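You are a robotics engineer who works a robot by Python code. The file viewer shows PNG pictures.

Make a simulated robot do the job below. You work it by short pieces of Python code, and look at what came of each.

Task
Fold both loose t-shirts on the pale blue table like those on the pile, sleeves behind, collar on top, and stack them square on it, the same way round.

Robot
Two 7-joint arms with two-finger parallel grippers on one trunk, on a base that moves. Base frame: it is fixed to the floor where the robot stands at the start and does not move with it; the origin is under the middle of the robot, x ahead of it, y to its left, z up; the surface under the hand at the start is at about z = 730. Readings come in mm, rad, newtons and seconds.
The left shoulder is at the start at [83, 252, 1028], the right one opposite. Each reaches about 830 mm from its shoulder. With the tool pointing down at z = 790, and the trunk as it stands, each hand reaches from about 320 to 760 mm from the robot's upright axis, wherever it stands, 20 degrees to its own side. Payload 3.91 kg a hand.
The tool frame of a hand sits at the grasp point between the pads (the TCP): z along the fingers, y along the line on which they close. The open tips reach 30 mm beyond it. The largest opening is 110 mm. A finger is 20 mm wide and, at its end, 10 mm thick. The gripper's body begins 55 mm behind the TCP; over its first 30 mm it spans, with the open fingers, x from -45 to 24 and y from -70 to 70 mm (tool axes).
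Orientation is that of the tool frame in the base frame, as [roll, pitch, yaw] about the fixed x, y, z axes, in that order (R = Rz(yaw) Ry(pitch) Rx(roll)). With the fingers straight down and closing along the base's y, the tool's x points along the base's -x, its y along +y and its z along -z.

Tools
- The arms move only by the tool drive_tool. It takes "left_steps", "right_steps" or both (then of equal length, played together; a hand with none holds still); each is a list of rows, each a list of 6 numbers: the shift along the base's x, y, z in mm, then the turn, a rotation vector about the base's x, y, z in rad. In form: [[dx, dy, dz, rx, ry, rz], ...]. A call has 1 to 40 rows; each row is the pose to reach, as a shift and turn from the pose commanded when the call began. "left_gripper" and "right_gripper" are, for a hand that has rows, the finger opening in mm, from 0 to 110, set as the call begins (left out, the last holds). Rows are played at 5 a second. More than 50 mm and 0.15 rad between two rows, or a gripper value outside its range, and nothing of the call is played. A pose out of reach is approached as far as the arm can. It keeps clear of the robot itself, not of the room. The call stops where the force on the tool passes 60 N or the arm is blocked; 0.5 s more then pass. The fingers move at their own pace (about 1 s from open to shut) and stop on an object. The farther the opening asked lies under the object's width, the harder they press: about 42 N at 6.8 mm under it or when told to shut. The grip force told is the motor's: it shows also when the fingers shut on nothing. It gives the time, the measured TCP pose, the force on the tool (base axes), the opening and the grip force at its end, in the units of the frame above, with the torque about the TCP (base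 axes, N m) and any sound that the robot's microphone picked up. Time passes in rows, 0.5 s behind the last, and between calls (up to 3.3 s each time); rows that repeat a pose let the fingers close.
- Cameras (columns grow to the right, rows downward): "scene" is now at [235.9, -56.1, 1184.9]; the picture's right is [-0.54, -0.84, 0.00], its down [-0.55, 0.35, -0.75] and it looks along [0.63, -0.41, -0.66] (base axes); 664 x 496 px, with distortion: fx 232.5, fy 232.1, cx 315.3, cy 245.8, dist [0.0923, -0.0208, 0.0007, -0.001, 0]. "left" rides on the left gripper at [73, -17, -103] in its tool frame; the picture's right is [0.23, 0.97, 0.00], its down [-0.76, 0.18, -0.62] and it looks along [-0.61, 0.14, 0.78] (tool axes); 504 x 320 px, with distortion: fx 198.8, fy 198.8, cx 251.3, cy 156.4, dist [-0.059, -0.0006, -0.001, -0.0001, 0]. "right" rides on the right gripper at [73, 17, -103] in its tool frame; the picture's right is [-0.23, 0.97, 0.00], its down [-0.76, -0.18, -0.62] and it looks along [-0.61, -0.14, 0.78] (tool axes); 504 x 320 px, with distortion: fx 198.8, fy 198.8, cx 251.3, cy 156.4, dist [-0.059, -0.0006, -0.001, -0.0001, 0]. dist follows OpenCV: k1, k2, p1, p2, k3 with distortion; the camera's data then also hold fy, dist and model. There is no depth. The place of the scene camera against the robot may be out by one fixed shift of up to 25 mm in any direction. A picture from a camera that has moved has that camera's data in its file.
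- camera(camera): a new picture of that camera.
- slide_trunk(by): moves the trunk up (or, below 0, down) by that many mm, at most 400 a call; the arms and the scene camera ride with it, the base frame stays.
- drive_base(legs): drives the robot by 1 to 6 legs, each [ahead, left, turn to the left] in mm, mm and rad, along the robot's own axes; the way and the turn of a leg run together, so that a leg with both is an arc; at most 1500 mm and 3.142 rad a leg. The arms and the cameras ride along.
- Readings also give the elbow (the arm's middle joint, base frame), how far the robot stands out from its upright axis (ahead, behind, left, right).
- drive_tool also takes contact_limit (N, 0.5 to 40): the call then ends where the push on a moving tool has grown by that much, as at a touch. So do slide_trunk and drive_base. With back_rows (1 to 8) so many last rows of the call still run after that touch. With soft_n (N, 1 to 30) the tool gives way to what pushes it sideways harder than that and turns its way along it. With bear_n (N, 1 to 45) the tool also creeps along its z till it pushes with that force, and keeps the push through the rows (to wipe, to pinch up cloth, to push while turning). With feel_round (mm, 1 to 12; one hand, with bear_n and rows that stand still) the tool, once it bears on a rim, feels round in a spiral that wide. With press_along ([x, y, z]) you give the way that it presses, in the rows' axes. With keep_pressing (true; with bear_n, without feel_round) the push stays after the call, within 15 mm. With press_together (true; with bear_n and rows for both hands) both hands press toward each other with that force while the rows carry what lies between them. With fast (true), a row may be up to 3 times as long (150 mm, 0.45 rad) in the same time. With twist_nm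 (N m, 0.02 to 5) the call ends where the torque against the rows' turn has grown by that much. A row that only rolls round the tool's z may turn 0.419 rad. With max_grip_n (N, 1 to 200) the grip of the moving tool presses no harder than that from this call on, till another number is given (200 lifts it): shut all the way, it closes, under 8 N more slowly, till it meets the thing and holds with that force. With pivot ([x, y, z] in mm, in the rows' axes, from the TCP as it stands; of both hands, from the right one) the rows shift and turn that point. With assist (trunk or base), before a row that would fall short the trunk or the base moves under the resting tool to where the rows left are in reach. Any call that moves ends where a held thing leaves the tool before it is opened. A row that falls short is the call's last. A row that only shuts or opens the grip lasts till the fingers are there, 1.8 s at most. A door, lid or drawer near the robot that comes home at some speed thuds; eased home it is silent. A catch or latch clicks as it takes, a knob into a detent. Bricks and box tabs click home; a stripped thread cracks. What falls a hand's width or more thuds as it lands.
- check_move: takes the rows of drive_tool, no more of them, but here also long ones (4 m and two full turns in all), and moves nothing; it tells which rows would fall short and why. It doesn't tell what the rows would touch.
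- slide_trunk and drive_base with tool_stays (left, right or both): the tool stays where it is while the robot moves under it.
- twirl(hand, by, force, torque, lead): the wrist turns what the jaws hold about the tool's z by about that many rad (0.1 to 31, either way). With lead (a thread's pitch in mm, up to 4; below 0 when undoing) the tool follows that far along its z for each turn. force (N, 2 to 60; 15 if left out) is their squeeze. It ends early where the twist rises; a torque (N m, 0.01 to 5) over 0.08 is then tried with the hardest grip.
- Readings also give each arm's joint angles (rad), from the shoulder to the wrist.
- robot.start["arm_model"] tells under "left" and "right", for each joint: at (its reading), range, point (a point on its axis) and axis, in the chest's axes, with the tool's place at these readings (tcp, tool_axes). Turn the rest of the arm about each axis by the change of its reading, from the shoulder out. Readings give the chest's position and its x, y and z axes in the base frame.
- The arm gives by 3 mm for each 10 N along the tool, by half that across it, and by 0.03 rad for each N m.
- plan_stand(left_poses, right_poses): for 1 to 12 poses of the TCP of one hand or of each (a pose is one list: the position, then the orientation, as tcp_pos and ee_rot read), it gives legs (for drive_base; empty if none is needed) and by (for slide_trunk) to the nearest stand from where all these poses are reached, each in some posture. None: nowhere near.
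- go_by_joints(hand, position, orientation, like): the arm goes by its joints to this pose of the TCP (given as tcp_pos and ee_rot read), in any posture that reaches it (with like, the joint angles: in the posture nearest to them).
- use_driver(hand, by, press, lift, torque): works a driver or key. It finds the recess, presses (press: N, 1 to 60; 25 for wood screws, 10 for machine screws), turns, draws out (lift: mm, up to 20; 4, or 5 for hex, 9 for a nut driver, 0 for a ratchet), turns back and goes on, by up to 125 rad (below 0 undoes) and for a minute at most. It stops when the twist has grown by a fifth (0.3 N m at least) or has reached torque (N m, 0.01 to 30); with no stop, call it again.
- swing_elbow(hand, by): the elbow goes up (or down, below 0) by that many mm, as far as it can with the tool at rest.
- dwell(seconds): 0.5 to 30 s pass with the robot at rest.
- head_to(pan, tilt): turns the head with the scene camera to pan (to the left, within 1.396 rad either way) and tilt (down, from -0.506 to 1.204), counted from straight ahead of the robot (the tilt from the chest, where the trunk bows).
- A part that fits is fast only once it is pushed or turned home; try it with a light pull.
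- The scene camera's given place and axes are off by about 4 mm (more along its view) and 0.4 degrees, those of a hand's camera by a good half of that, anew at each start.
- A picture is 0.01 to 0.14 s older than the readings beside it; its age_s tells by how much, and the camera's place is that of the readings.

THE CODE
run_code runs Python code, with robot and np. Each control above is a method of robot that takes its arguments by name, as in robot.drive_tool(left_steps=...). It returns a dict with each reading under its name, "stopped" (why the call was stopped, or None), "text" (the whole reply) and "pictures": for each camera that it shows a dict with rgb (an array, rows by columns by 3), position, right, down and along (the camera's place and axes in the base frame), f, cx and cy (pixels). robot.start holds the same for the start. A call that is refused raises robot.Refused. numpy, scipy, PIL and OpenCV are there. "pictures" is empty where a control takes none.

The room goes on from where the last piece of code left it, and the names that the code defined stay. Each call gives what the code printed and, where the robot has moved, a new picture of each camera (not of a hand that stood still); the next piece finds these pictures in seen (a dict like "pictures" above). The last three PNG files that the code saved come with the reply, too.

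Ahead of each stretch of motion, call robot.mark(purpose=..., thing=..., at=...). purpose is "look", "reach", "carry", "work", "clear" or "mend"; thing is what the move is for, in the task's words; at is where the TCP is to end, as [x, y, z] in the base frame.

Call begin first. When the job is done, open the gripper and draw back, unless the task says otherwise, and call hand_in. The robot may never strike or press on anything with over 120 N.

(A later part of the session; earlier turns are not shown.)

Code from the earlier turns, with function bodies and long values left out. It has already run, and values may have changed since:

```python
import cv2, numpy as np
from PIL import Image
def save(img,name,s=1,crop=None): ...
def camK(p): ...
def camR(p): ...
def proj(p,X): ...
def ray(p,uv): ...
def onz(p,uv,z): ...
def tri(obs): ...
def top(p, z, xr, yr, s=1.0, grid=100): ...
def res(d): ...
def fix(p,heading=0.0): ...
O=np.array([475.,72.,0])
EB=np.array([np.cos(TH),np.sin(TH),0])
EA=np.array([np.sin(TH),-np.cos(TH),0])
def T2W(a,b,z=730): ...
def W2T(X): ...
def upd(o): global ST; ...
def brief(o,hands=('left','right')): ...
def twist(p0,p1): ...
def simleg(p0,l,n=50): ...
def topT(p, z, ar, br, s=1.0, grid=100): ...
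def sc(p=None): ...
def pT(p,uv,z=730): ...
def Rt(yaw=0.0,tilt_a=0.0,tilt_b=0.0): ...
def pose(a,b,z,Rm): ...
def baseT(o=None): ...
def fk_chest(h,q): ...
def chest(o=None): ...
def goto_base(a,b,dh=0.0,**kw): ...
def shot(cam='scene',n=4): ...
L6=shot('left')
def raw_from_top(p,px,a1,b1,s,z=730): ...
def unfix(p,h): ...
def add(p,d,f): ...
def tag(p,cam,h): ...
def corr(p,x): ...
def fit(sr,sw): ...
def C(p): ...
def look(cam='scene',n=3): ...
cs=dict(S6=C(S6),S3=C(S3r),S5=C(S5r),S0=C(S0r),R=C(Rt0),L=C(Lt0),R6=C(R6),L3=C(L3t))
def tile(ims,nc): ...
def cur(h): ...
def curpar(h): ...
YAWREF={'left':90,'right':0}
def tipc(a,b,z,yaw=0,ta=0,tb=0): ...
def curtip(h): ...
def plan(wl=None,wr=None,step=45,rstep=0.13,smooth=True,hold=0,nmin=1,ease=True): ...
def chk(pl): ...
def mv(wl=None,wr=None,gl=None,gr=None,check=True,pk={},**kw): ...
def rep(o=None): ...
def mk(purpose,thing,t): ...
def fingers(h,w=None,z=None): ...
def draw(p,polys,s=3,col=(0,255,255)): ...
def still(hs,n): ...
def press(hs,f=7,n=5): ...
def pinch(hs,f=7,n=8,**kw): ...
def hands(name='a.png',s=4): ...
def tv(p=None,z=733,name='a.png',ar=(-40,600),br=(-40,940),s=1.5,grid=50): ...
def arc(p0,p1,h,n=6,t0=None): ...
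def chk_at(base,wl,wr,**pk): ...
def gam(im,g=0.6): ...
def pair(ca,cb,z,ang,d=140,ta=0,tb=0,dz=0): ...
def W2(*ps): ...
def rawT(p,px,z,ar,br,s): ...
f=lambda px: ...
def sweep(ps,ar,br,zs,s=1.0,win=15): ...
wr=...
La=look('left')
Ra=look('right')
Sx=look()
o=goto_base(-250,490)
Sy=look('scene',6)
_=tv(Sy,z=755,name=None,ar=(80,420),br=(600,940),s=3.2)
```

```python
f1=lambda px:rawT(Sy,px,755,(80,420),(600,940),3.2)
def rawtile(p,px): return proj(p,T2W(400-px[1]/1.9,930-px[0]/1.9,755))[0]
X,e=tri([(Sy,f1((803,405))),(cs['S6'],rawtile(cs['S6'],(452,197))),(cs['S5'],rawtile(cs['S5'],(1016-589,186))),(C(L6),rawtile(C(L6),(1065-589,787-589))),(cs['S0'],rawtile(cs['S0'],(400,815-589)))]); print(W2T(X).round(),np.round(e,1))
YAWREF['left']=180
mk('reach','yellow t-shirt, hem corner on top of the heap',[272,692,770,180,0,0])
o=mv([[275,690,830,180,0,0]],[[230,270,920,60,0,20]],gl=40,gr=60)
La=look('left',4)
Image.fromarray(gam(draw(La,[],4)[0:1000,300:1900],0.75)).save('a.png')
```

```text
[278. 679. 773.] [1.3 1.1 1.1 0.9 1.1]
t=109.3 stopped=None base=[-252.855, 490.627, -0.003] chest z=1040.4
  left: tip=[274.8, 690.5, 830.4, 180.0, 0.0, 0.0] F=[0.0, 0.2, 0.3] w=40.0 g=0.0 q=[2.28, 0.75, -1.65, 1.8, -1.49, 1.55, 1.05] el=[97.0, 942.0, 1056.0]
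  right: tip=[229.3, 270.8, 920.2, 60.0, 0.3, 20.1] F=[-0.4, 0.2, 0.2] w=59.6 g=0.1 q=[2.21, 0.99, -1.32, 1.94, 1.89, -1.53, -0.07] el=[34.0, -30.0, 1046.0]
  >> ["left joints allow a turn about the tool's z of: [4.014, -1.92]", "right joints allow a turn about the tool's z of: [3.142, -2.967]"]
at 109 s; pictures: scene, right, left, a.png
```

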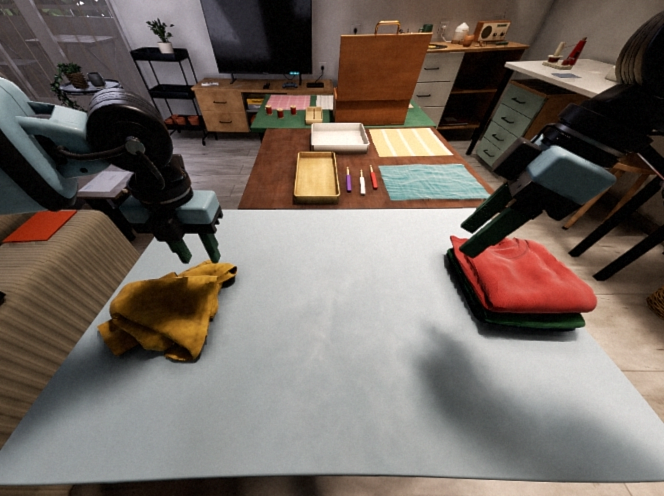

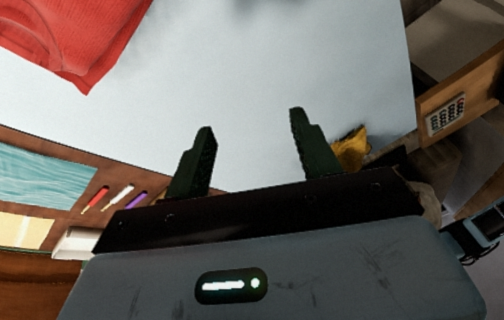

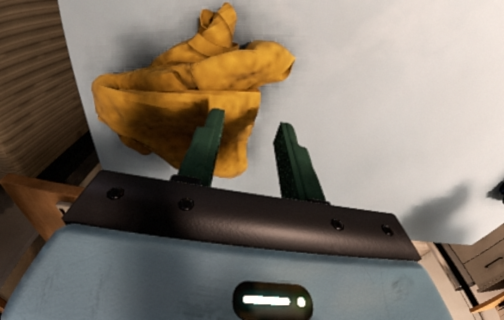

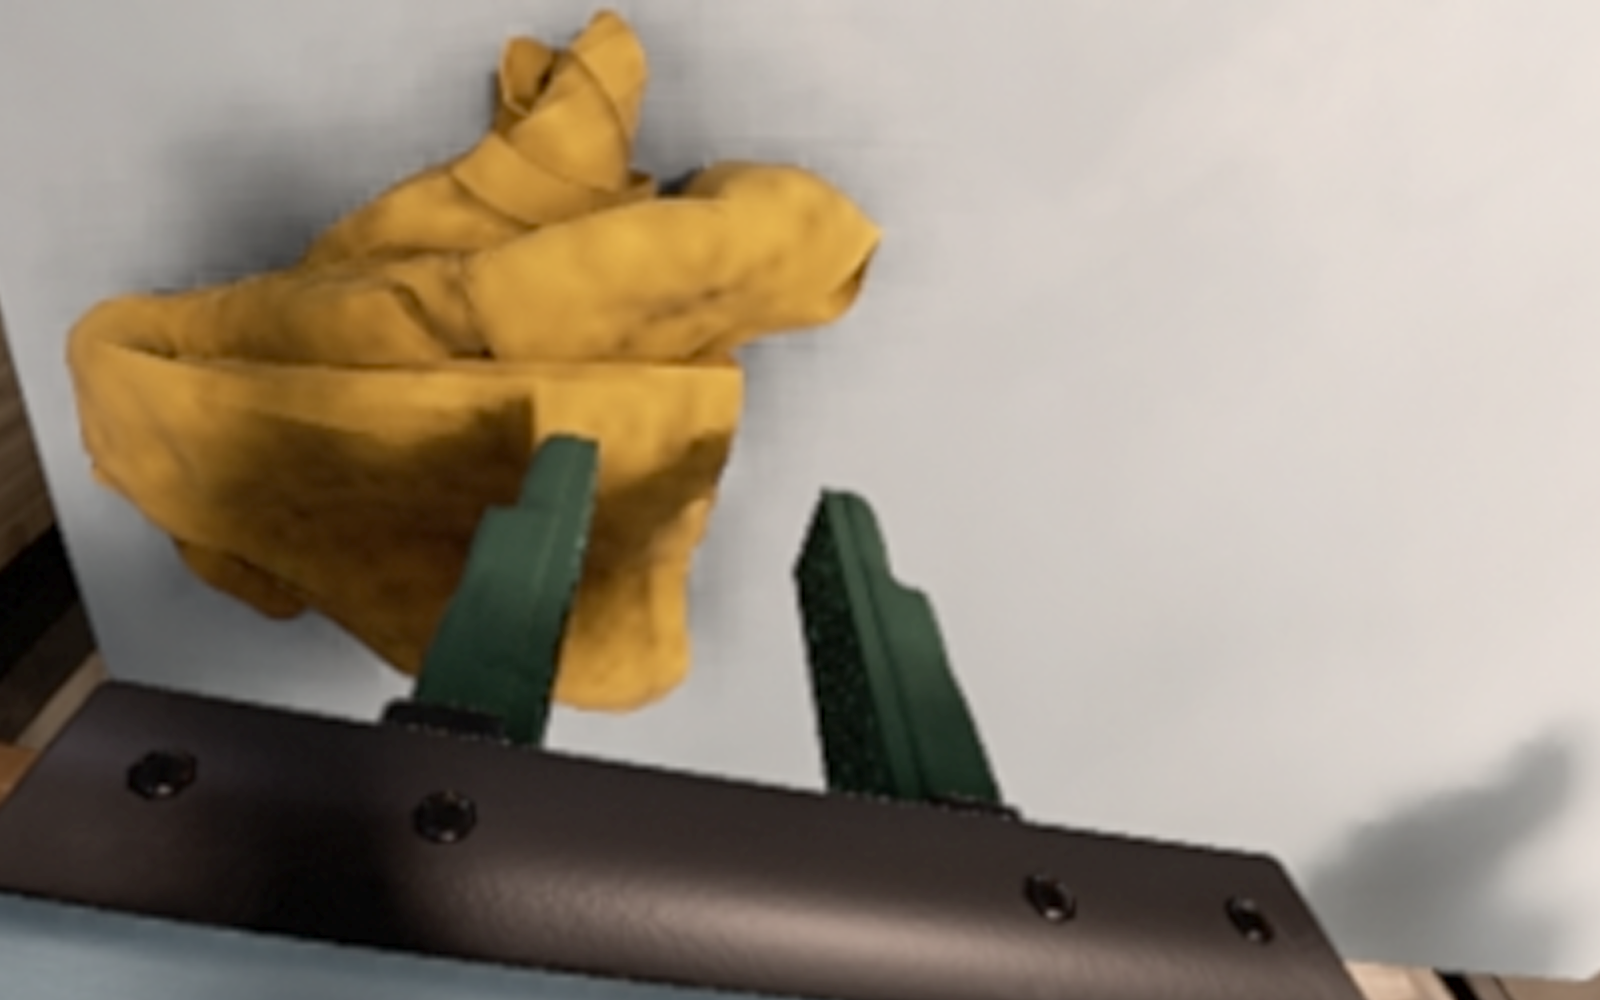

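```python
Sy2=look('scene',6)
X,e=tri([(Sy,f1((803,405))),(La,((300+740)/4-.4,367/4-.4)),(cs['S5'],rawtile(cs['S5'],(1016-589,186)))]); print(W2T(X).round(),np.round(e,1))
X,e=tri([(Sy,f1((905,330))),(La,((300+878)/4-.4,233/4-.4))]); print('tube',W2T(X).round(),np.round(e,1))
zs=np.arange(734,800,2)
Z,Q=sweep([La,Sy2,cs['S6']],(200,340),(640,780),zs,s=1.5,win=24)
np.set_printoptions(linewidth=200)
print('b:',np.arange(780,640,-10))
for i,a in enumerate(range(340,200,-10)): print(a,Z[i*15,::15],(Q[i*15,::15]*10/3).round().astype(int))
save(gam(cs['S5']['rgb'],0.75),'a.png',10,(0,55,100,165))
save(gam(cs['S0']['rgb'],0.75),'b.png',16,(260,150,325,200))
```

```text
[281. 681. 771.] [0.5 0.1 0.6]
tube [316. 656. 757.] [0.7 0.7]
b: [780 770 760 750 740 730 720 710 700 690 680 670 660 650]
340 [762 740 744 748 750 734 734 736 734 756 754 754 752 748] [4 3 2 3 4 3 3 2 3 5 6 6 5 4]
330 [742 742 746 768 760 760 758 772 734 756 756 756 758 758] [3 3 2 2 3 3 2 1 2 3 6 4 4 6]
320 [746 748 754 768 762 762 770 770 734 756 756 734 760 758] [3 2 3 2 3 4 3 2 1 1 2 4 5 7]
310 [760 754 754 762 770 770 770 770 758 770 768 762 760 758] [3 4 4 3 2 4 6 3 2 2 6 6 6 6]
300 [762 762 764 762 760 770 770 770 768 768 768 762 756 756] [4 4 4 2 2 4 6 6 5 7 5 5 5 6]
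290 [782 784 776 750 758 734 770 768 766 774 734 744 756 756] [4 4 5 4 2 2 4 6 5 5 4 5 4 3]
280 [784 774 776 746 744 744 780 778 776 774 772 734 734 736] [4 4 7 4 3 3 5 7 6 7 6 7 5 4]
270 [796 786 786 746 754 762 782 778 776 774 774 734 734 736] [4 4 3 2 3 1 5 6 6 5 3 5 7 4]
260 [796 786 786 788 786 768 768 780 780 744 748 734 736 742] [5 4 4 3 3 2 3 5 5 3 2 2 4 3]
250 [792 792 790 788 784 786 768 780 780 774 748 744 744 734] [6 6 4 5 6 4 2 4 5 3 3 2 2 3]
240 [782 782 784 782 790 792 776 798 764 770 768 798 778 756] [5 6 6 6 3 3 2 3 4 5 2 4 2 1]
230 [780 770 782 774 772 768 774 762 764 766 766 734 736 746] [6 6 5 3 4 3 3 5 4 5 4 4 4 2]
220 [774 784 782 772 772 772 774 774 772 780 758 740 734 740] [5 4 6 6 6 4 3 4 3 4 5 3 5 2]
210 [774 776 772 772 774 774 774 774 760 752 748 746 734 734] [7 5 6 5 4 3 4 4 5 5 3 2 4 3]
at 109 s; pictures: a.png, b.png
```

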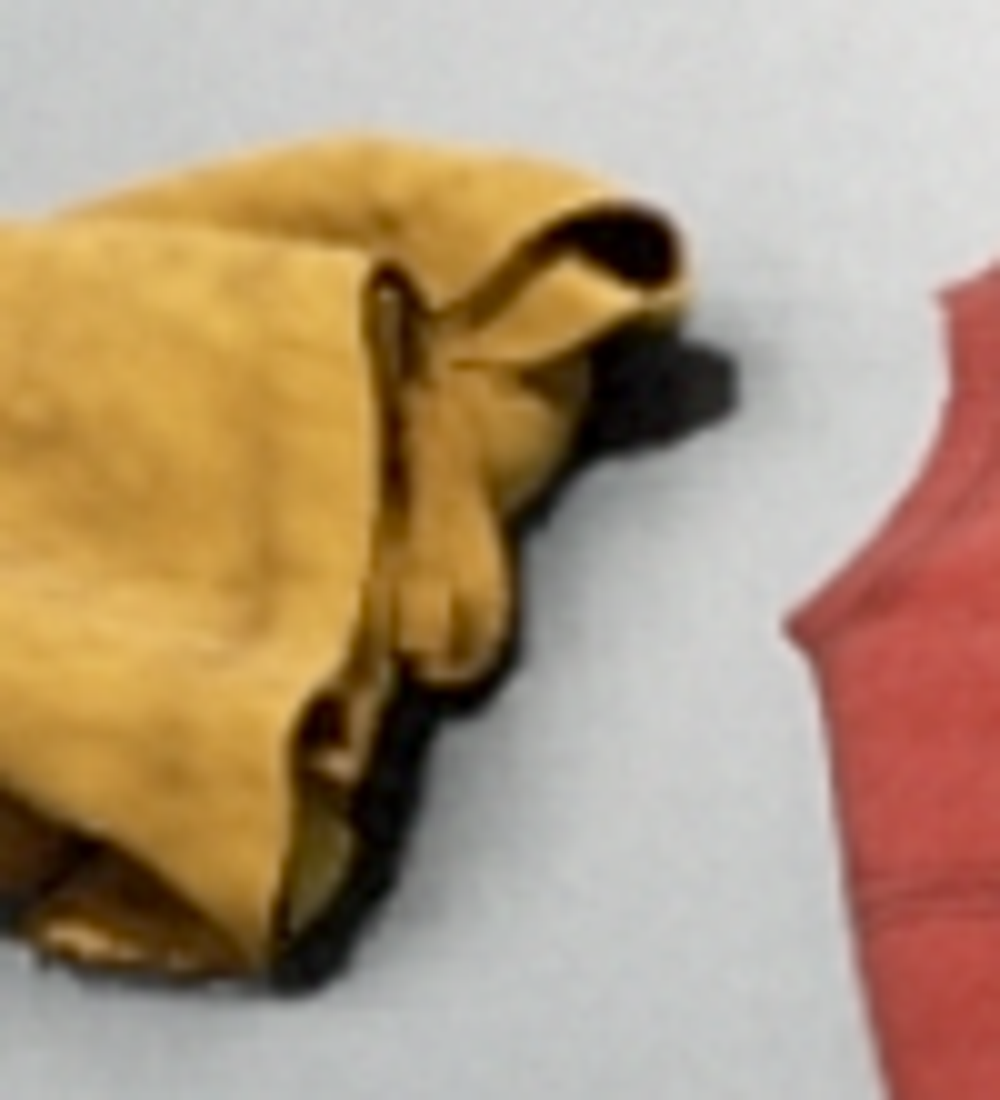

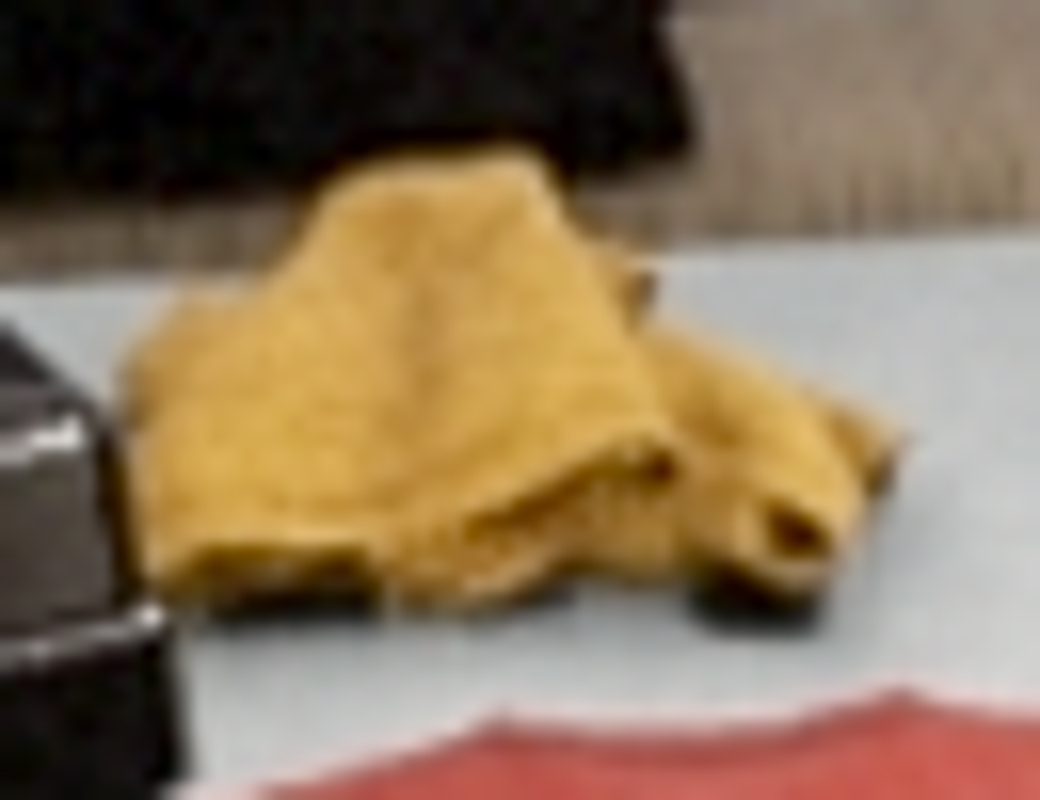

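```python
o=mv([[272,692,795,180,0,14],[272,695,765,180,0,15]],None,gl=38,pk=dict(step=20))
La=look('left',2); i1=gam(draw(La,[],4)[150:800,550:1450],0.75)
o=upd(robot.drive_tool(left_steps=[[0,0,0,0,0,0]]*6,left_gripper=0,max_grip_n=35)); rep(o)
La=look('left',2); i2=gam(draw(La,[],4)[150:800,550:1450],0.75)
Image.fromarray(np.hstack([i1,i2])).save('a.png')
```

```text
t=110.5 stopped=None base=[-252.855, 490.627, -0.003] chest z=1040.5
  left: tip=[272.5, 695.6, 764.4, 180.1, -0.2, 15.1] F=[-0.1, 0.0, 0.3] w=37.0 g=0.1 q=[2.21, 0.61, -1.79, 1.76, -1.67, 1.62, 1.16] el=[124.0, 902.0, 1036.0]
  right: tip=[229.9, 271.0, 919.7, 60.0, 0.1, 20.1] F=[-0.7, 0.0, 0.3] w=59.6 g=0.0 q=[2.21, 0.99, -1.32, 1.93, 1.89, -1.53, -0.07] el=[34.0, -30.0, 1046.0]
  >> ["left joints allow a turn about the tool's z of: [4.014, -1.745]"]
t=112.8 stopped=None base=[-252.855, 490.627, -0.003] chest z=1040.5
  left: tip=[272.4, 695.8, 764.5, 180.0, -0.2, 15.1] F=[-0.2, 0.0, 0.1] w=3.0 g=41.9 q=[2.21, 0.61, -1.79, 1.76, -1.67, 1.62, 1.16] el=[124.0, 903.0, 1036.0]
  right: tip=[229.9, 271.0, 919.6, 60.0, 0.1, 20.1] F=[-0.7, 0.0, 0.2] w=59.6 g=0.1 q=[2.21, 0.99, -1.32, 1.93, 1.89, -1.53, -0.07] el=[34.0, -30.0, 1046.0]
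  >> ['left_mean force: [-0.16, -0.1, 0.13]', 'right_mean force: [-0.65, 0.03, 0.25]', "left joints allow a turn about the tool's z of: [4.014, -1.745]"]
at 113 s; pictures: scene, left, a.png
```

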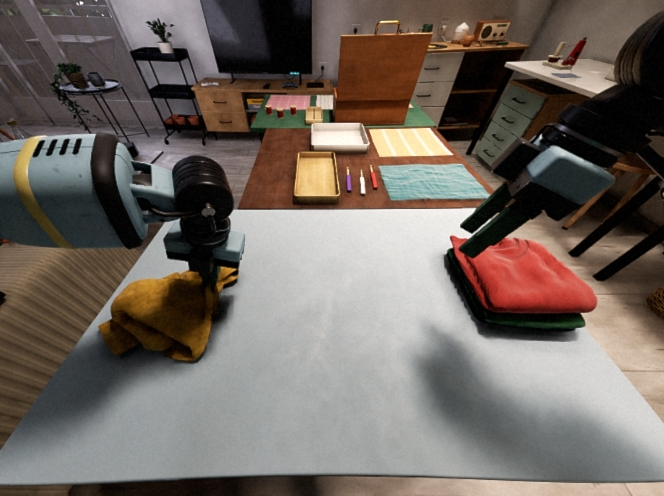

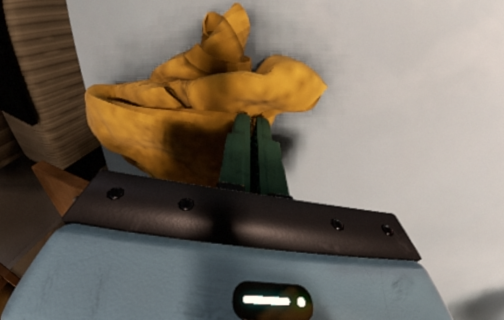

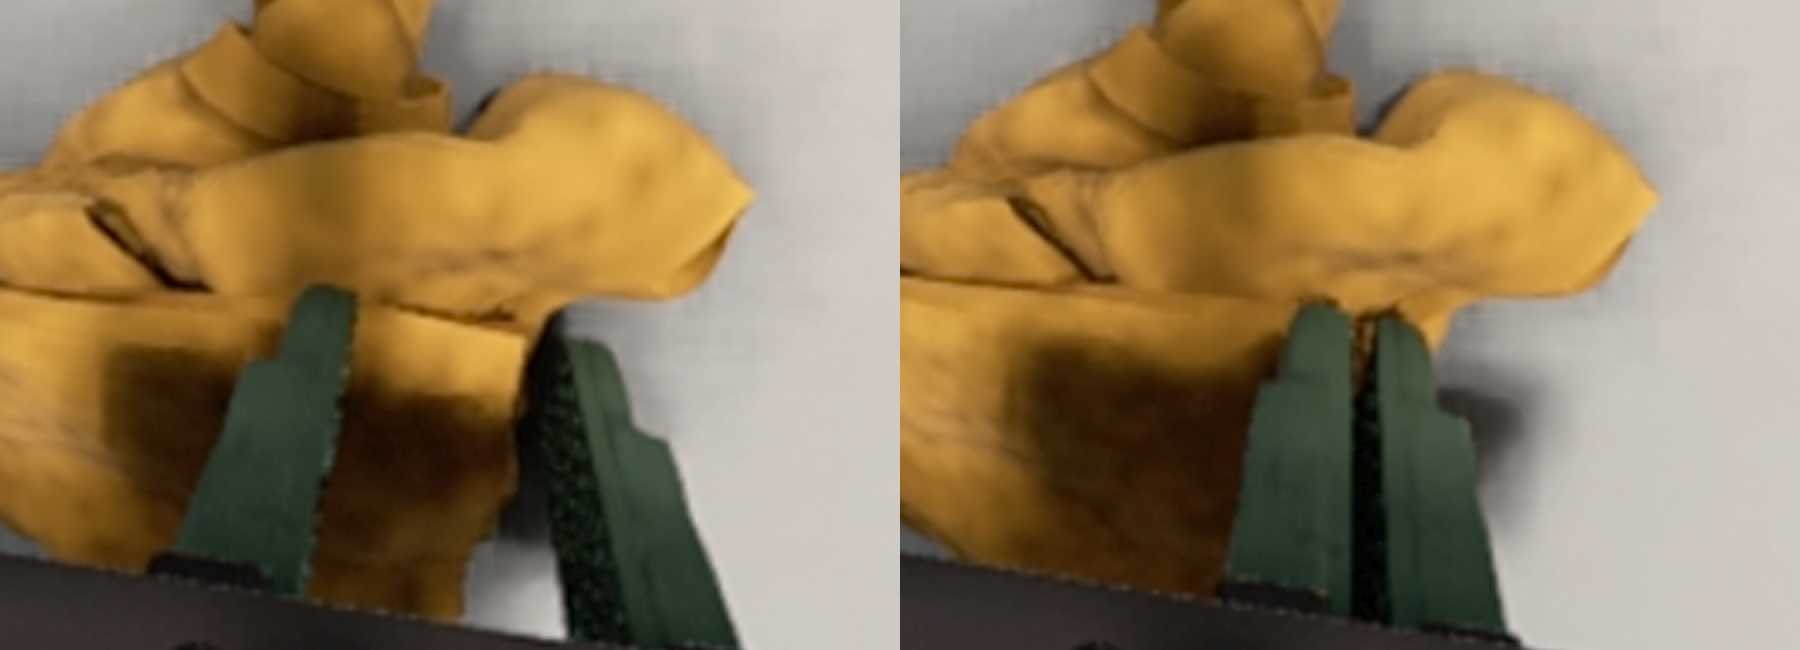

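```python
wl=[[272,690,850,180,0,8],[275,650,980,175,12,-15],[285,590,1120,165,28,-38],[300,545,1245,160,42,-52]]
pl=plan(wl,None,step=40); print(len(pl['left_steps']),chk(pl))
mk('work','yellow t-shirt, lift it by a hem corner so it hangs open',wl[-1])
o=mv(wl,None,pk=dict(step=40))
if o:
    o=upd(robot.head_to(pan=0.1,tilt=0.5))
    Sx=look(); save(gam(Sx['rgb'],0.75),'a.png',2.5,(130,0,530,496))
```

```text
15 every row is in reach
t=116.4 stopped=None base=[-252.895, 490.719, -0.003] chest z=1040.7
  left: tip=[300.1, 544.7, 1245.3, 160.2, 42.0, -51.8] F=[-0.5, 0.6, -0.6] w=2.8 g=42.1 q=[2.58, 0.71, -1.14, 1.75, -1.47, 1.06, 0.92] el=[77.0, 931.0, 1150.0]
  right: tip=[230.0, 271.2, 919.6, 60.0, 0.1, 20.1] F=[-0.1, 0.1, 0.2] w=59.6 g=0.0 q=[2.21, 0.99, -1.33, 1.93, 1.89, -1.53, -0.07] el=[34.0, -30.0, 1046.0]
  >> ["left joints allow a turn about the tool's z of: [3.84, -2.094]"]
at 118 s; pictures: scene, left, a.png
```

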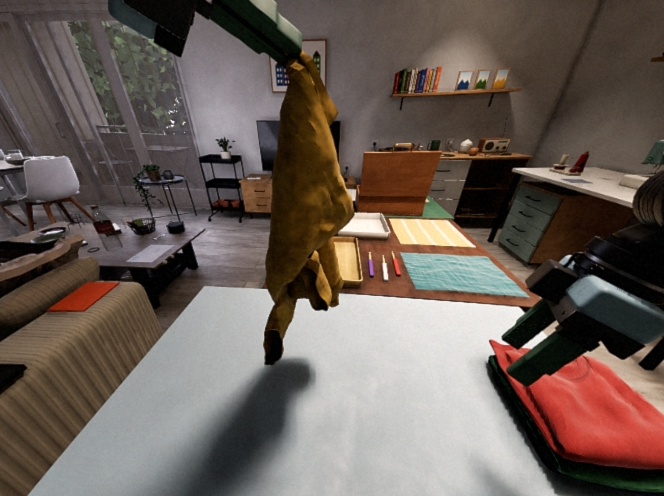

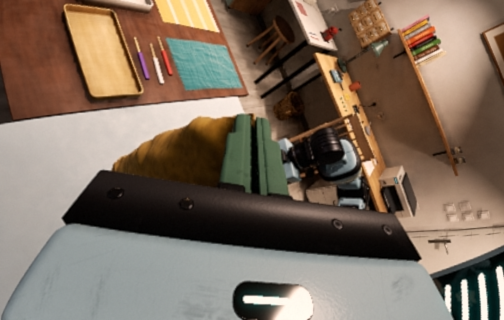

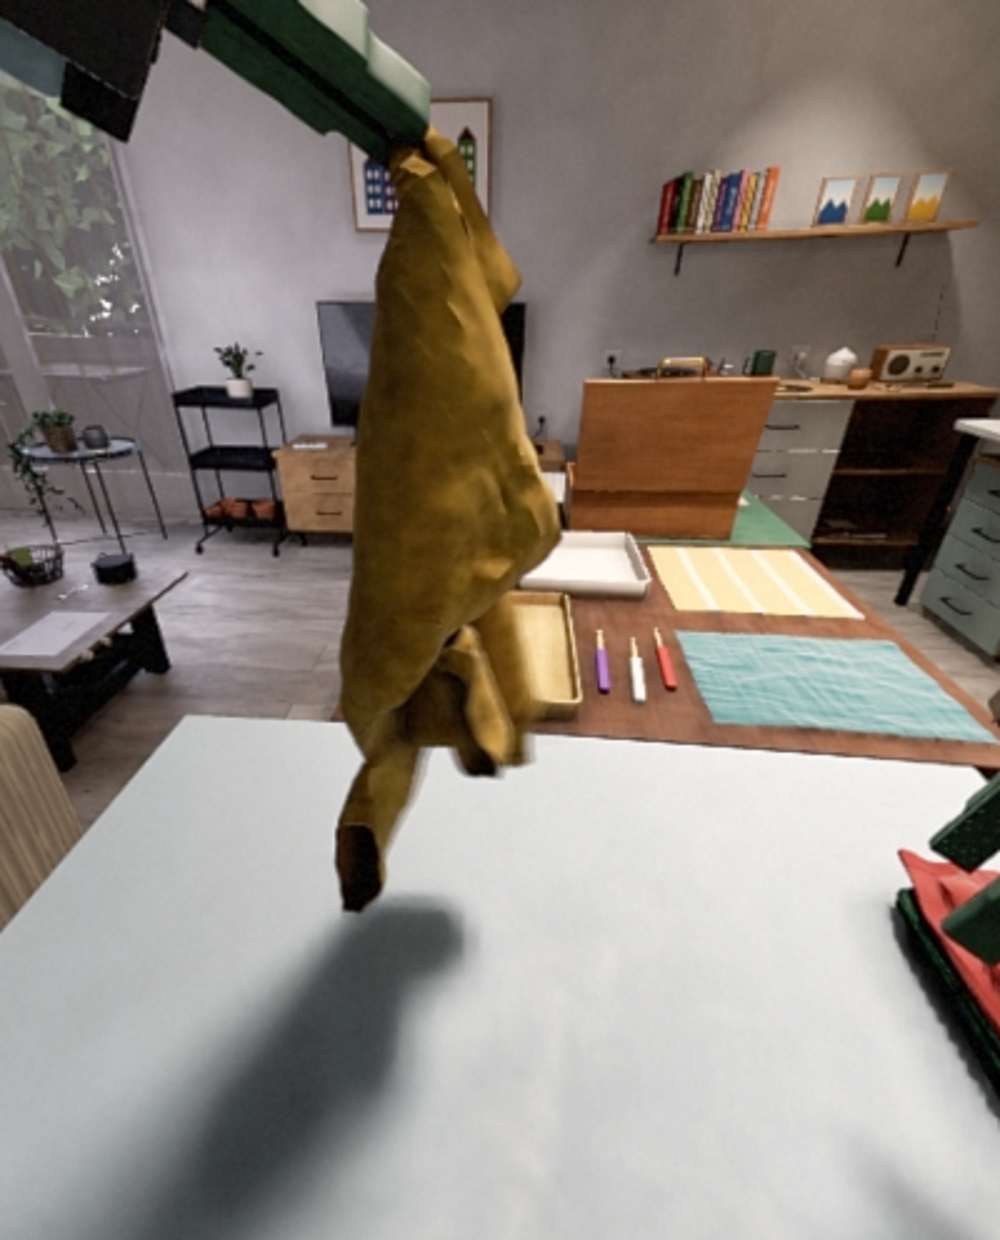

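```python
Sx=look('scene',5);Ra=look('right',3);La=look('left',3)
def ona(p,uv,a):
    v=ray(p,uv); o_=np.array(p['position']); t=(a-W2T(o_)[0])/(v@EA); return W2T(o_+v*t[:,None])
print(ona(Sx,[(272,364),(353,213),(337,113),(330,307),(266,270)],300).round())
save(gam(Sx['rgb'],0.6),'a.png',6,(235,40,385,220))
save(gam(Sx['rgb'],0.6),'b.png',6,(235,195,385,375))
save(gam(Ra['rgb'],0.7),'c.png',3)
```

```text
[[ 300.  610.  754.]
 [ 300.  472. 1081.]
 [ 300.  498. 1194.]
 [ 300.  498.  913.]
 [ 300.  600.  982.]]
at 118 s; pictures: a.png, b.png, c.png
```

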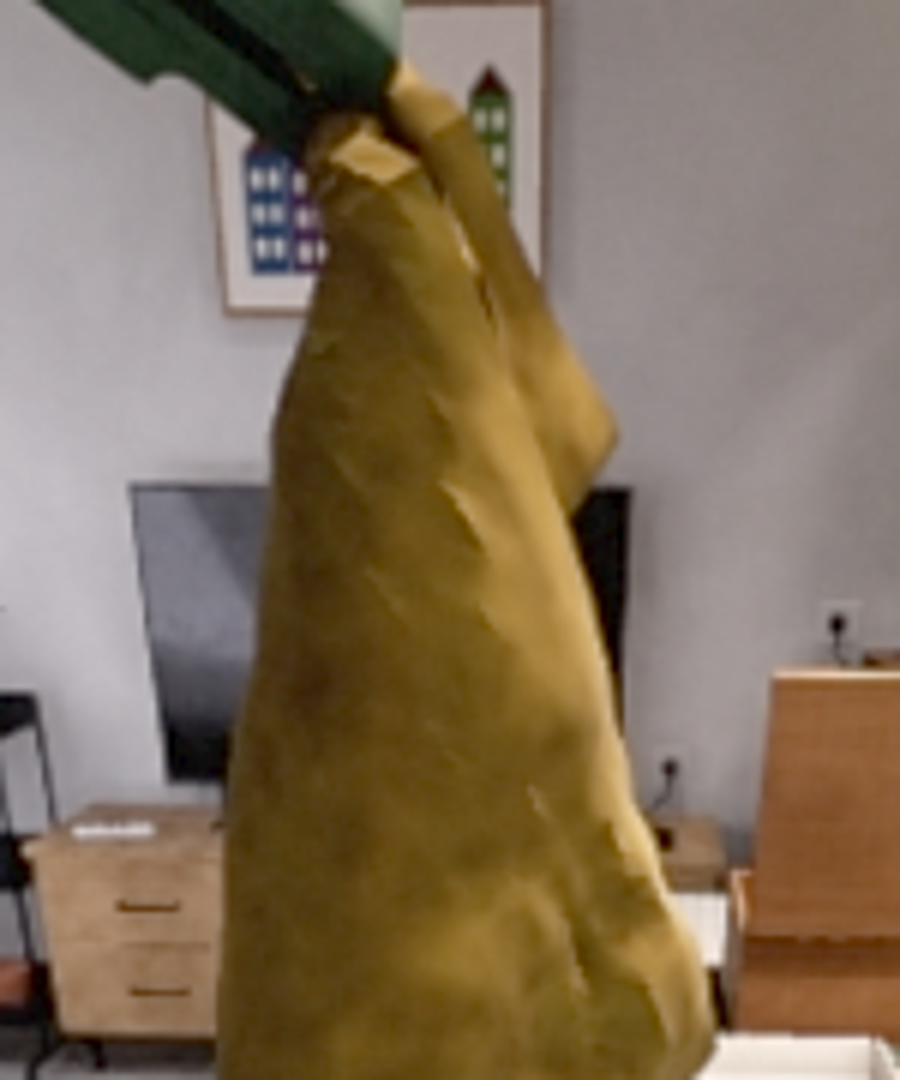

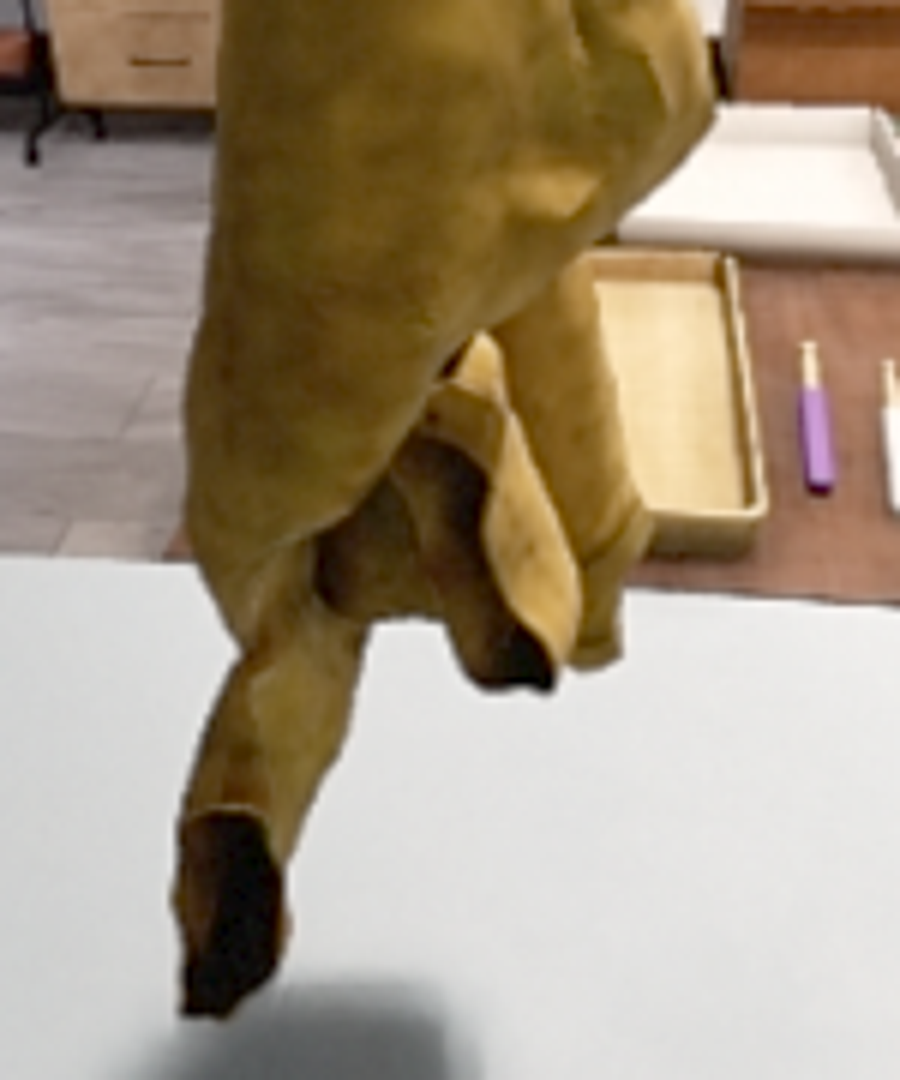

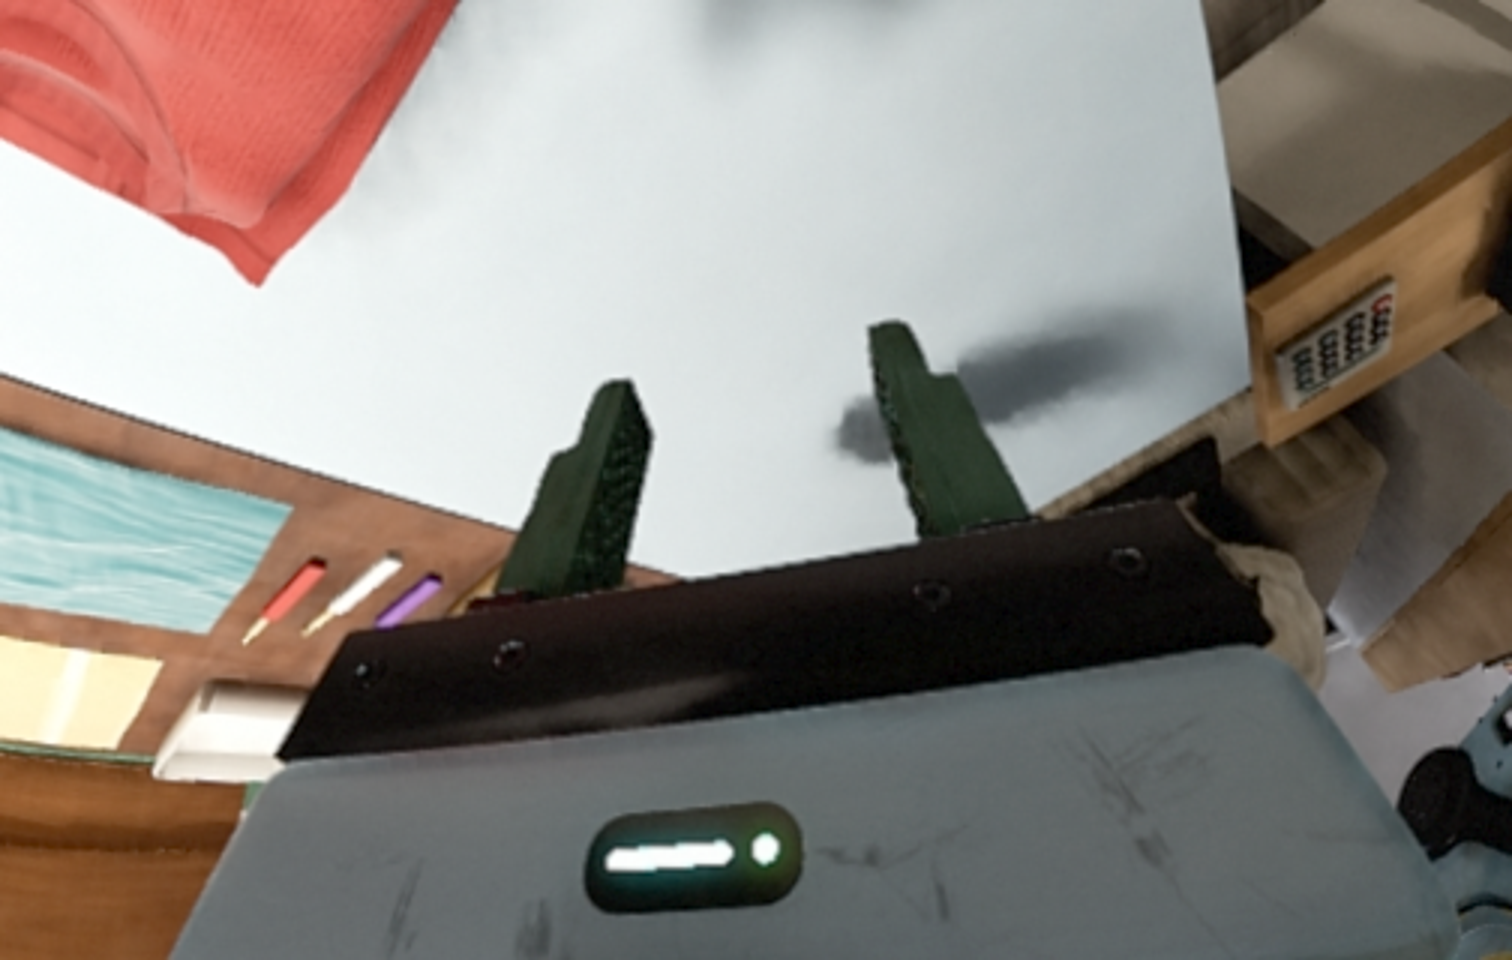

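```python
mk('reach','yellow t-shirt, second hem corner',[330,470,1050,90,0,75])
wr=[[300,275,980,75,-3,48],[365,290,1010,90,-10,74]]
o=mv(None,wr,gr=70)
Sx=look('scene',3);Ra=look('right',4)
save(gam(Ra['rgb'][::-1,::-1],0.7),'a.png',3.5)
```

```text
t=120.4 stopped=None base=[-252.855, 490.627, -0.003] chest z=1041.2
  left: tip=[299.9, 544.5, 1244.8, 160.2, 41.9, -51.8] F=[-0.5, 0.4, -0.7] w=2.8 g=41.8 q=[2.58, 0.71, -1.14, 1.75, -1.47, 1.06, 0.92] el=[77.0, 932.0, 1150.0]
  right: tip=[364.8, 289.7, 1010.6, 89.8, -9.9, 74.1] F=[-2.3, 0.9, 1.3] w=69.6 g=0.1 q=[1.97, 0.7, -1.0, 1.04, 2.49, -1.55, -1.13] el=[97.0, 37.0, 992.0]
  >> ["right joints allow a turn about the tool's z of: [4.189, -1.92]"]
at 120 s; pictures: scene, right, a.png
```

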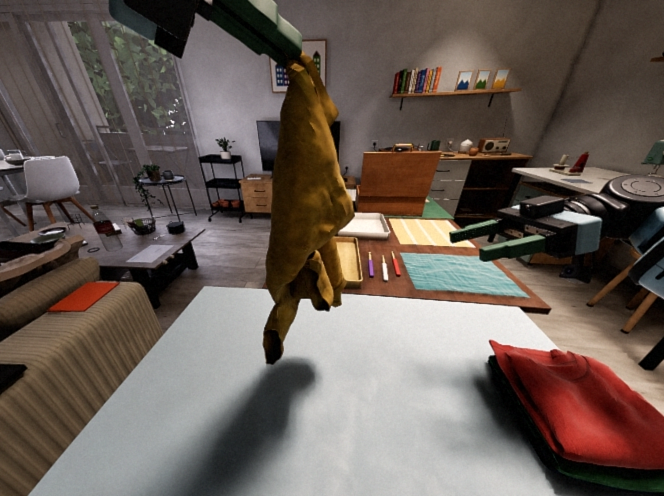

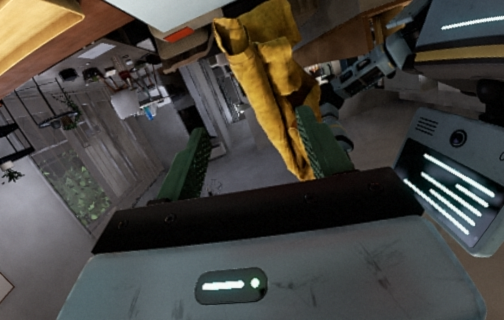

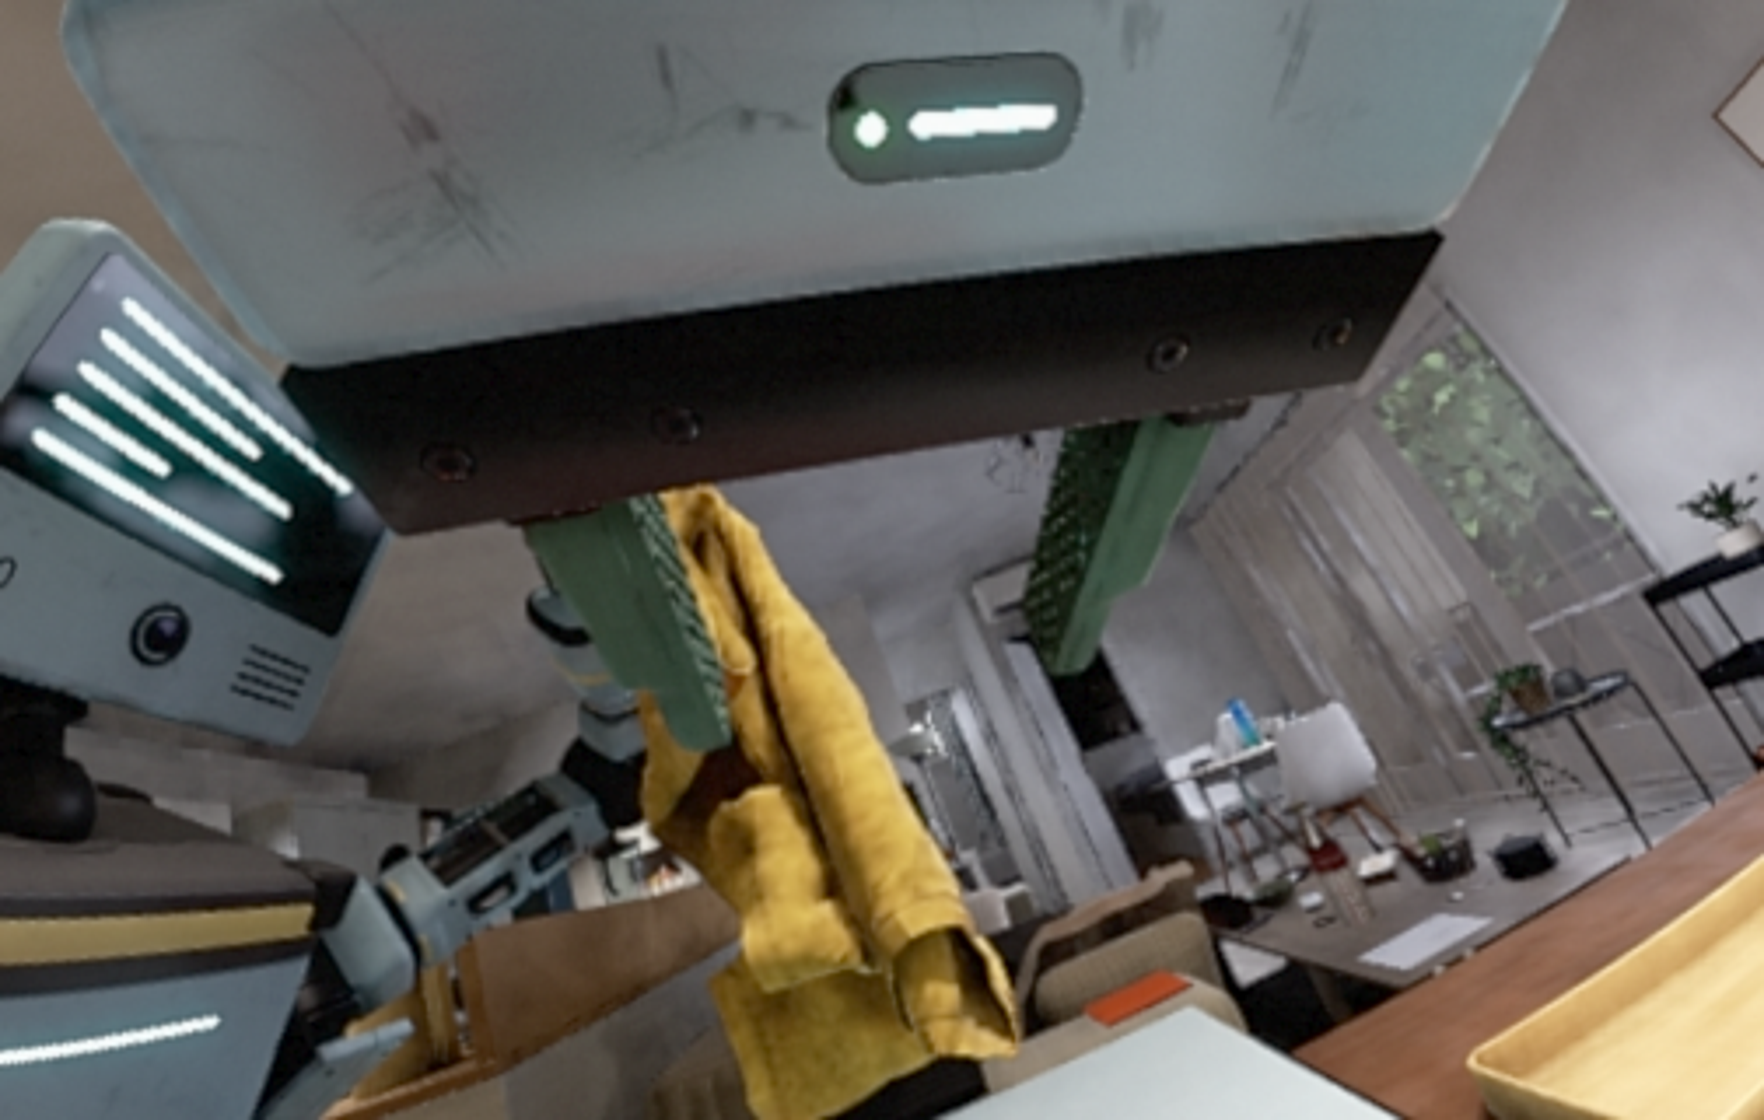

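```python
def side(p,axis,val,ur,zr,s=2.0):
    """view on a vertical plane; axis 'a': plane a=val (left=+b); axis 'b': plane b=val (right=+a)"""
    zs=np.arange(zr[1],zr[0],-1/s)
    us=np.arange(ur[1],ur[0],-1/s) if axis=='a' else np.arange(ur[0],ur[1],1/s)
    U,Zz=np.meshgrid(us,zs)
    A,B=(np.full(U.shape,val),U) if axis=='a' else (U,np.full(U.shape,val))
    X=O+A.reshape(-1,1)*EA+B.reshape(-1,1)*EB+np.c_[np.zeros((U.size,2)),Zz.ravel()]
    uv=proj(p,X).astype(np.float32)
    im=gam(cv2.remap(p['rgb'],uv[:,0].reshape(U.shape),uv[:,1].reshape(U.shape),cv2.INTER_CUBIC),0.7)
    for z in range(int(np.ceil(zr[0]/50))*50,int(zr[1]),50):
        r_=int((zr[1]-z)*s); cv2.putText(im,str(z),(2,r_+4),0,0.42,(0,255,255),1)
        for u in range(int(np.ceil(ur[0]/50))*50,int(ur[1]),50):
            c=int(((ur[1]-u) if axis=='a' else (u-ur[0]))*s); cv2.drawMarker(im,(c,r_),(0,255,255),cv2.MARKER_CROSS,5,1)
            if z==int(np.ceil(zr[0]/50))*50: cv2.putText(im,str(u),(c-12,12),0,0.42,(0,255,255),1)
    return im
Image.fromarray(np.hstack([side(Sx,'a',290,(420,680),(740,1270),2.1),side(Ra,'b',520,(170,430),(740,1270),2.1)])).save('a.png')
save(gam(Ra['rgb'][::-1,::-1],0.7),'b.png',6.5,(160,130,310,320))
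```

```text
at 120 s; pictures: a.png, b.png
```

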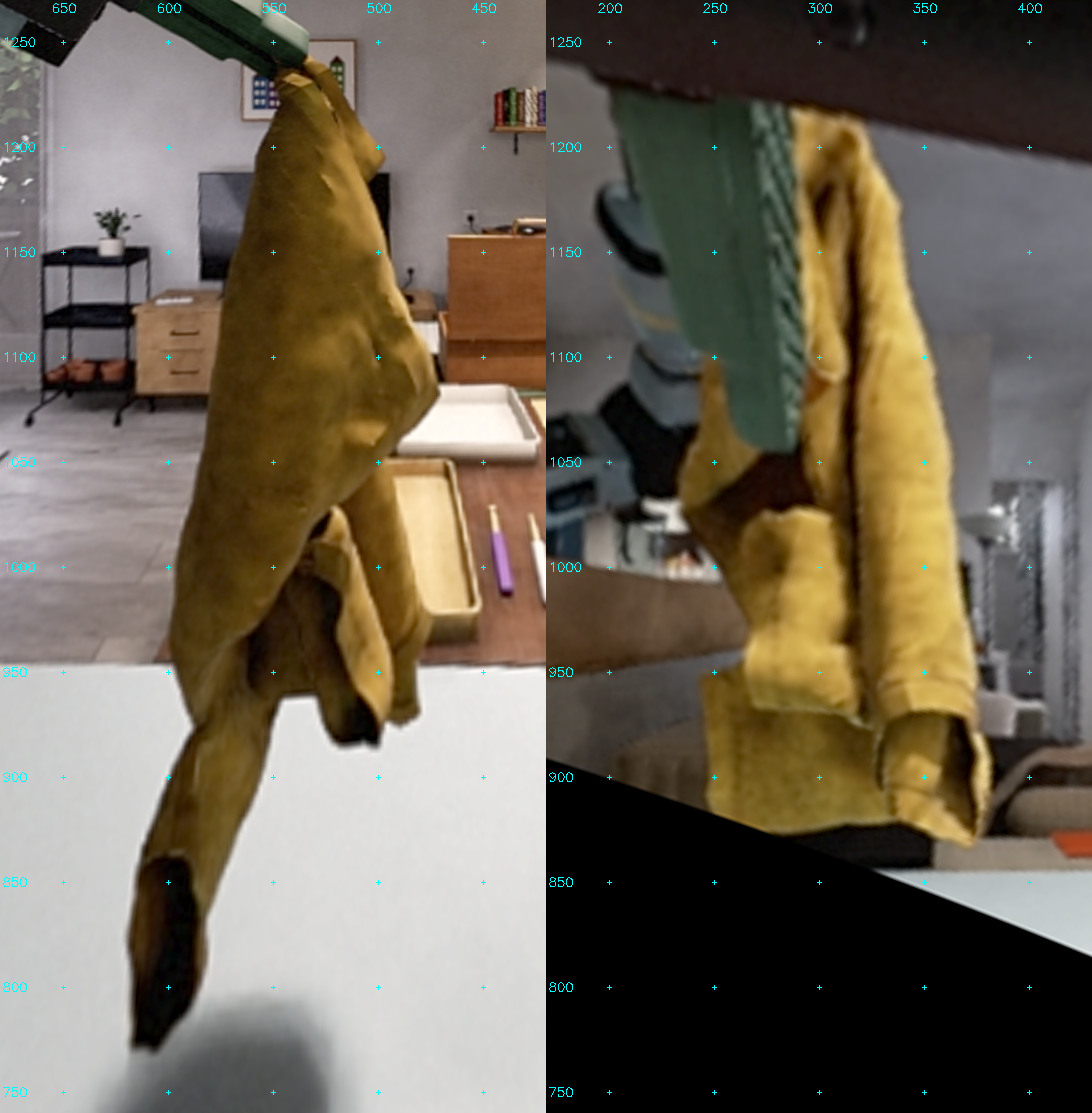

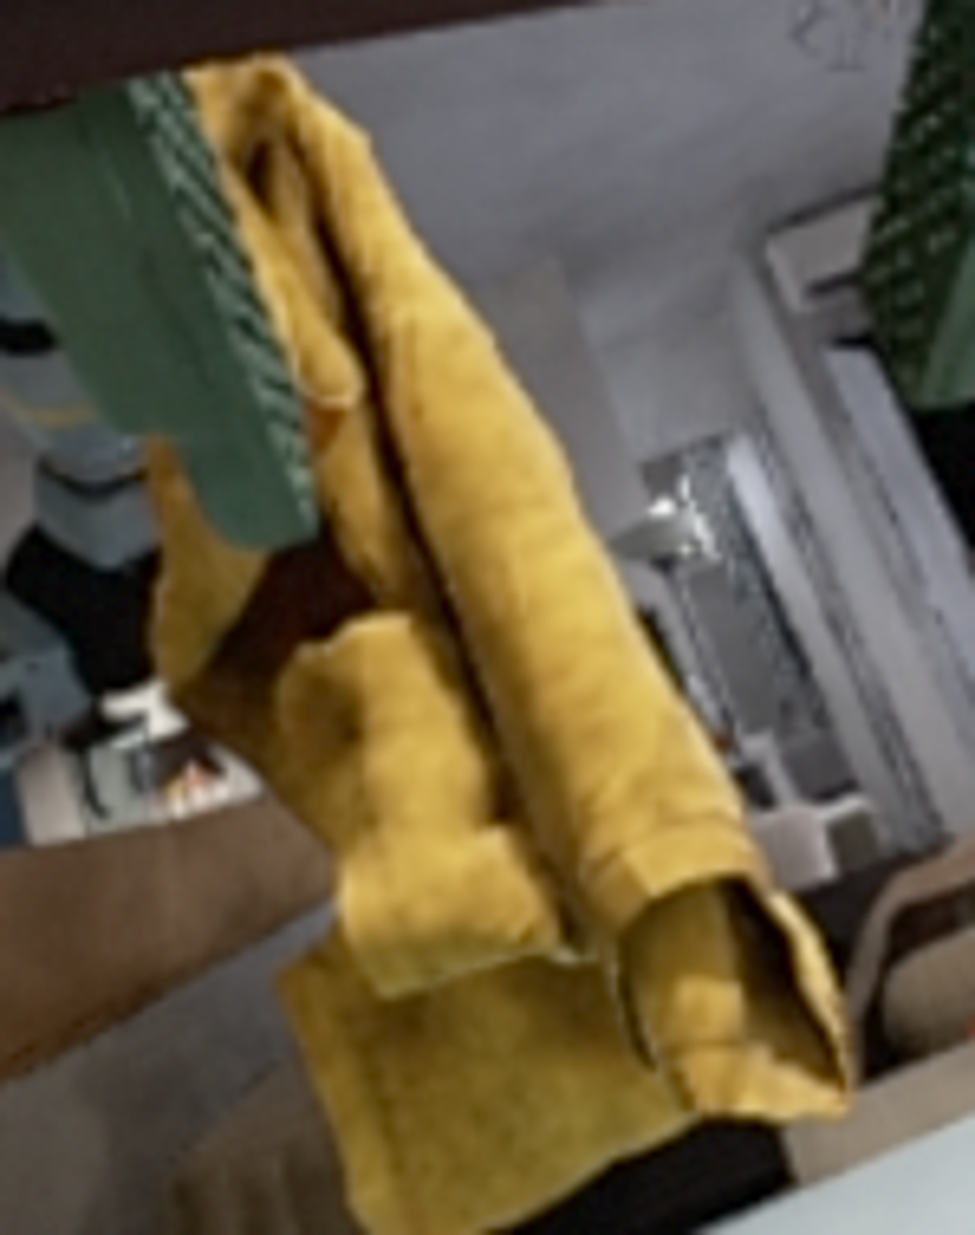

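```python
o=mv(None,[[285,350,1055,90,0,76]],gr=90)
Sx=look('scene',3);Ra=look('right',4)
save(gam(Ra['rgb'][::-1,::-1],0.7),'b.png',6,(150,120,380,320))
Image.fromarray(np.hstack([side(Sx,'a',270,(420,680),(850,1270),2.6),side(Ra,'b',500,(170,430),(850,1270),2.6)])).save('a.png')
```

```text
t=121.5 stopped=None base=[-252.987, 490.678, -0.003] chest z=1041.7
  left: tip=[299.8, 544.7, 1244.8, 160.3, 42.0, -51.7] F=[-0.5, 0.7, -0.6] w=2.8 g=42.1 q=[2.58, 0.71, -1.14, 1.75, -1.47, 1.06, 0.92] el=[77.0, 932.0, 1150.0]
  right: tip=[285.1, 350.1, 1054.3, 90.0, 0.0, 75.8] F=[-2.4, 0.8, 1.7] w=89.6 g=0.1 q=[1.9, 0.92, -0.96, 1.68, 2.46, -1.1, -0.94] el=[46.0, -17.0, 989.0]
  >> ["right joints allow a turn about the tool's z of: [4.189, -2.269]"]
at 121 s; pictures: scene, right, b.png, a.png
```

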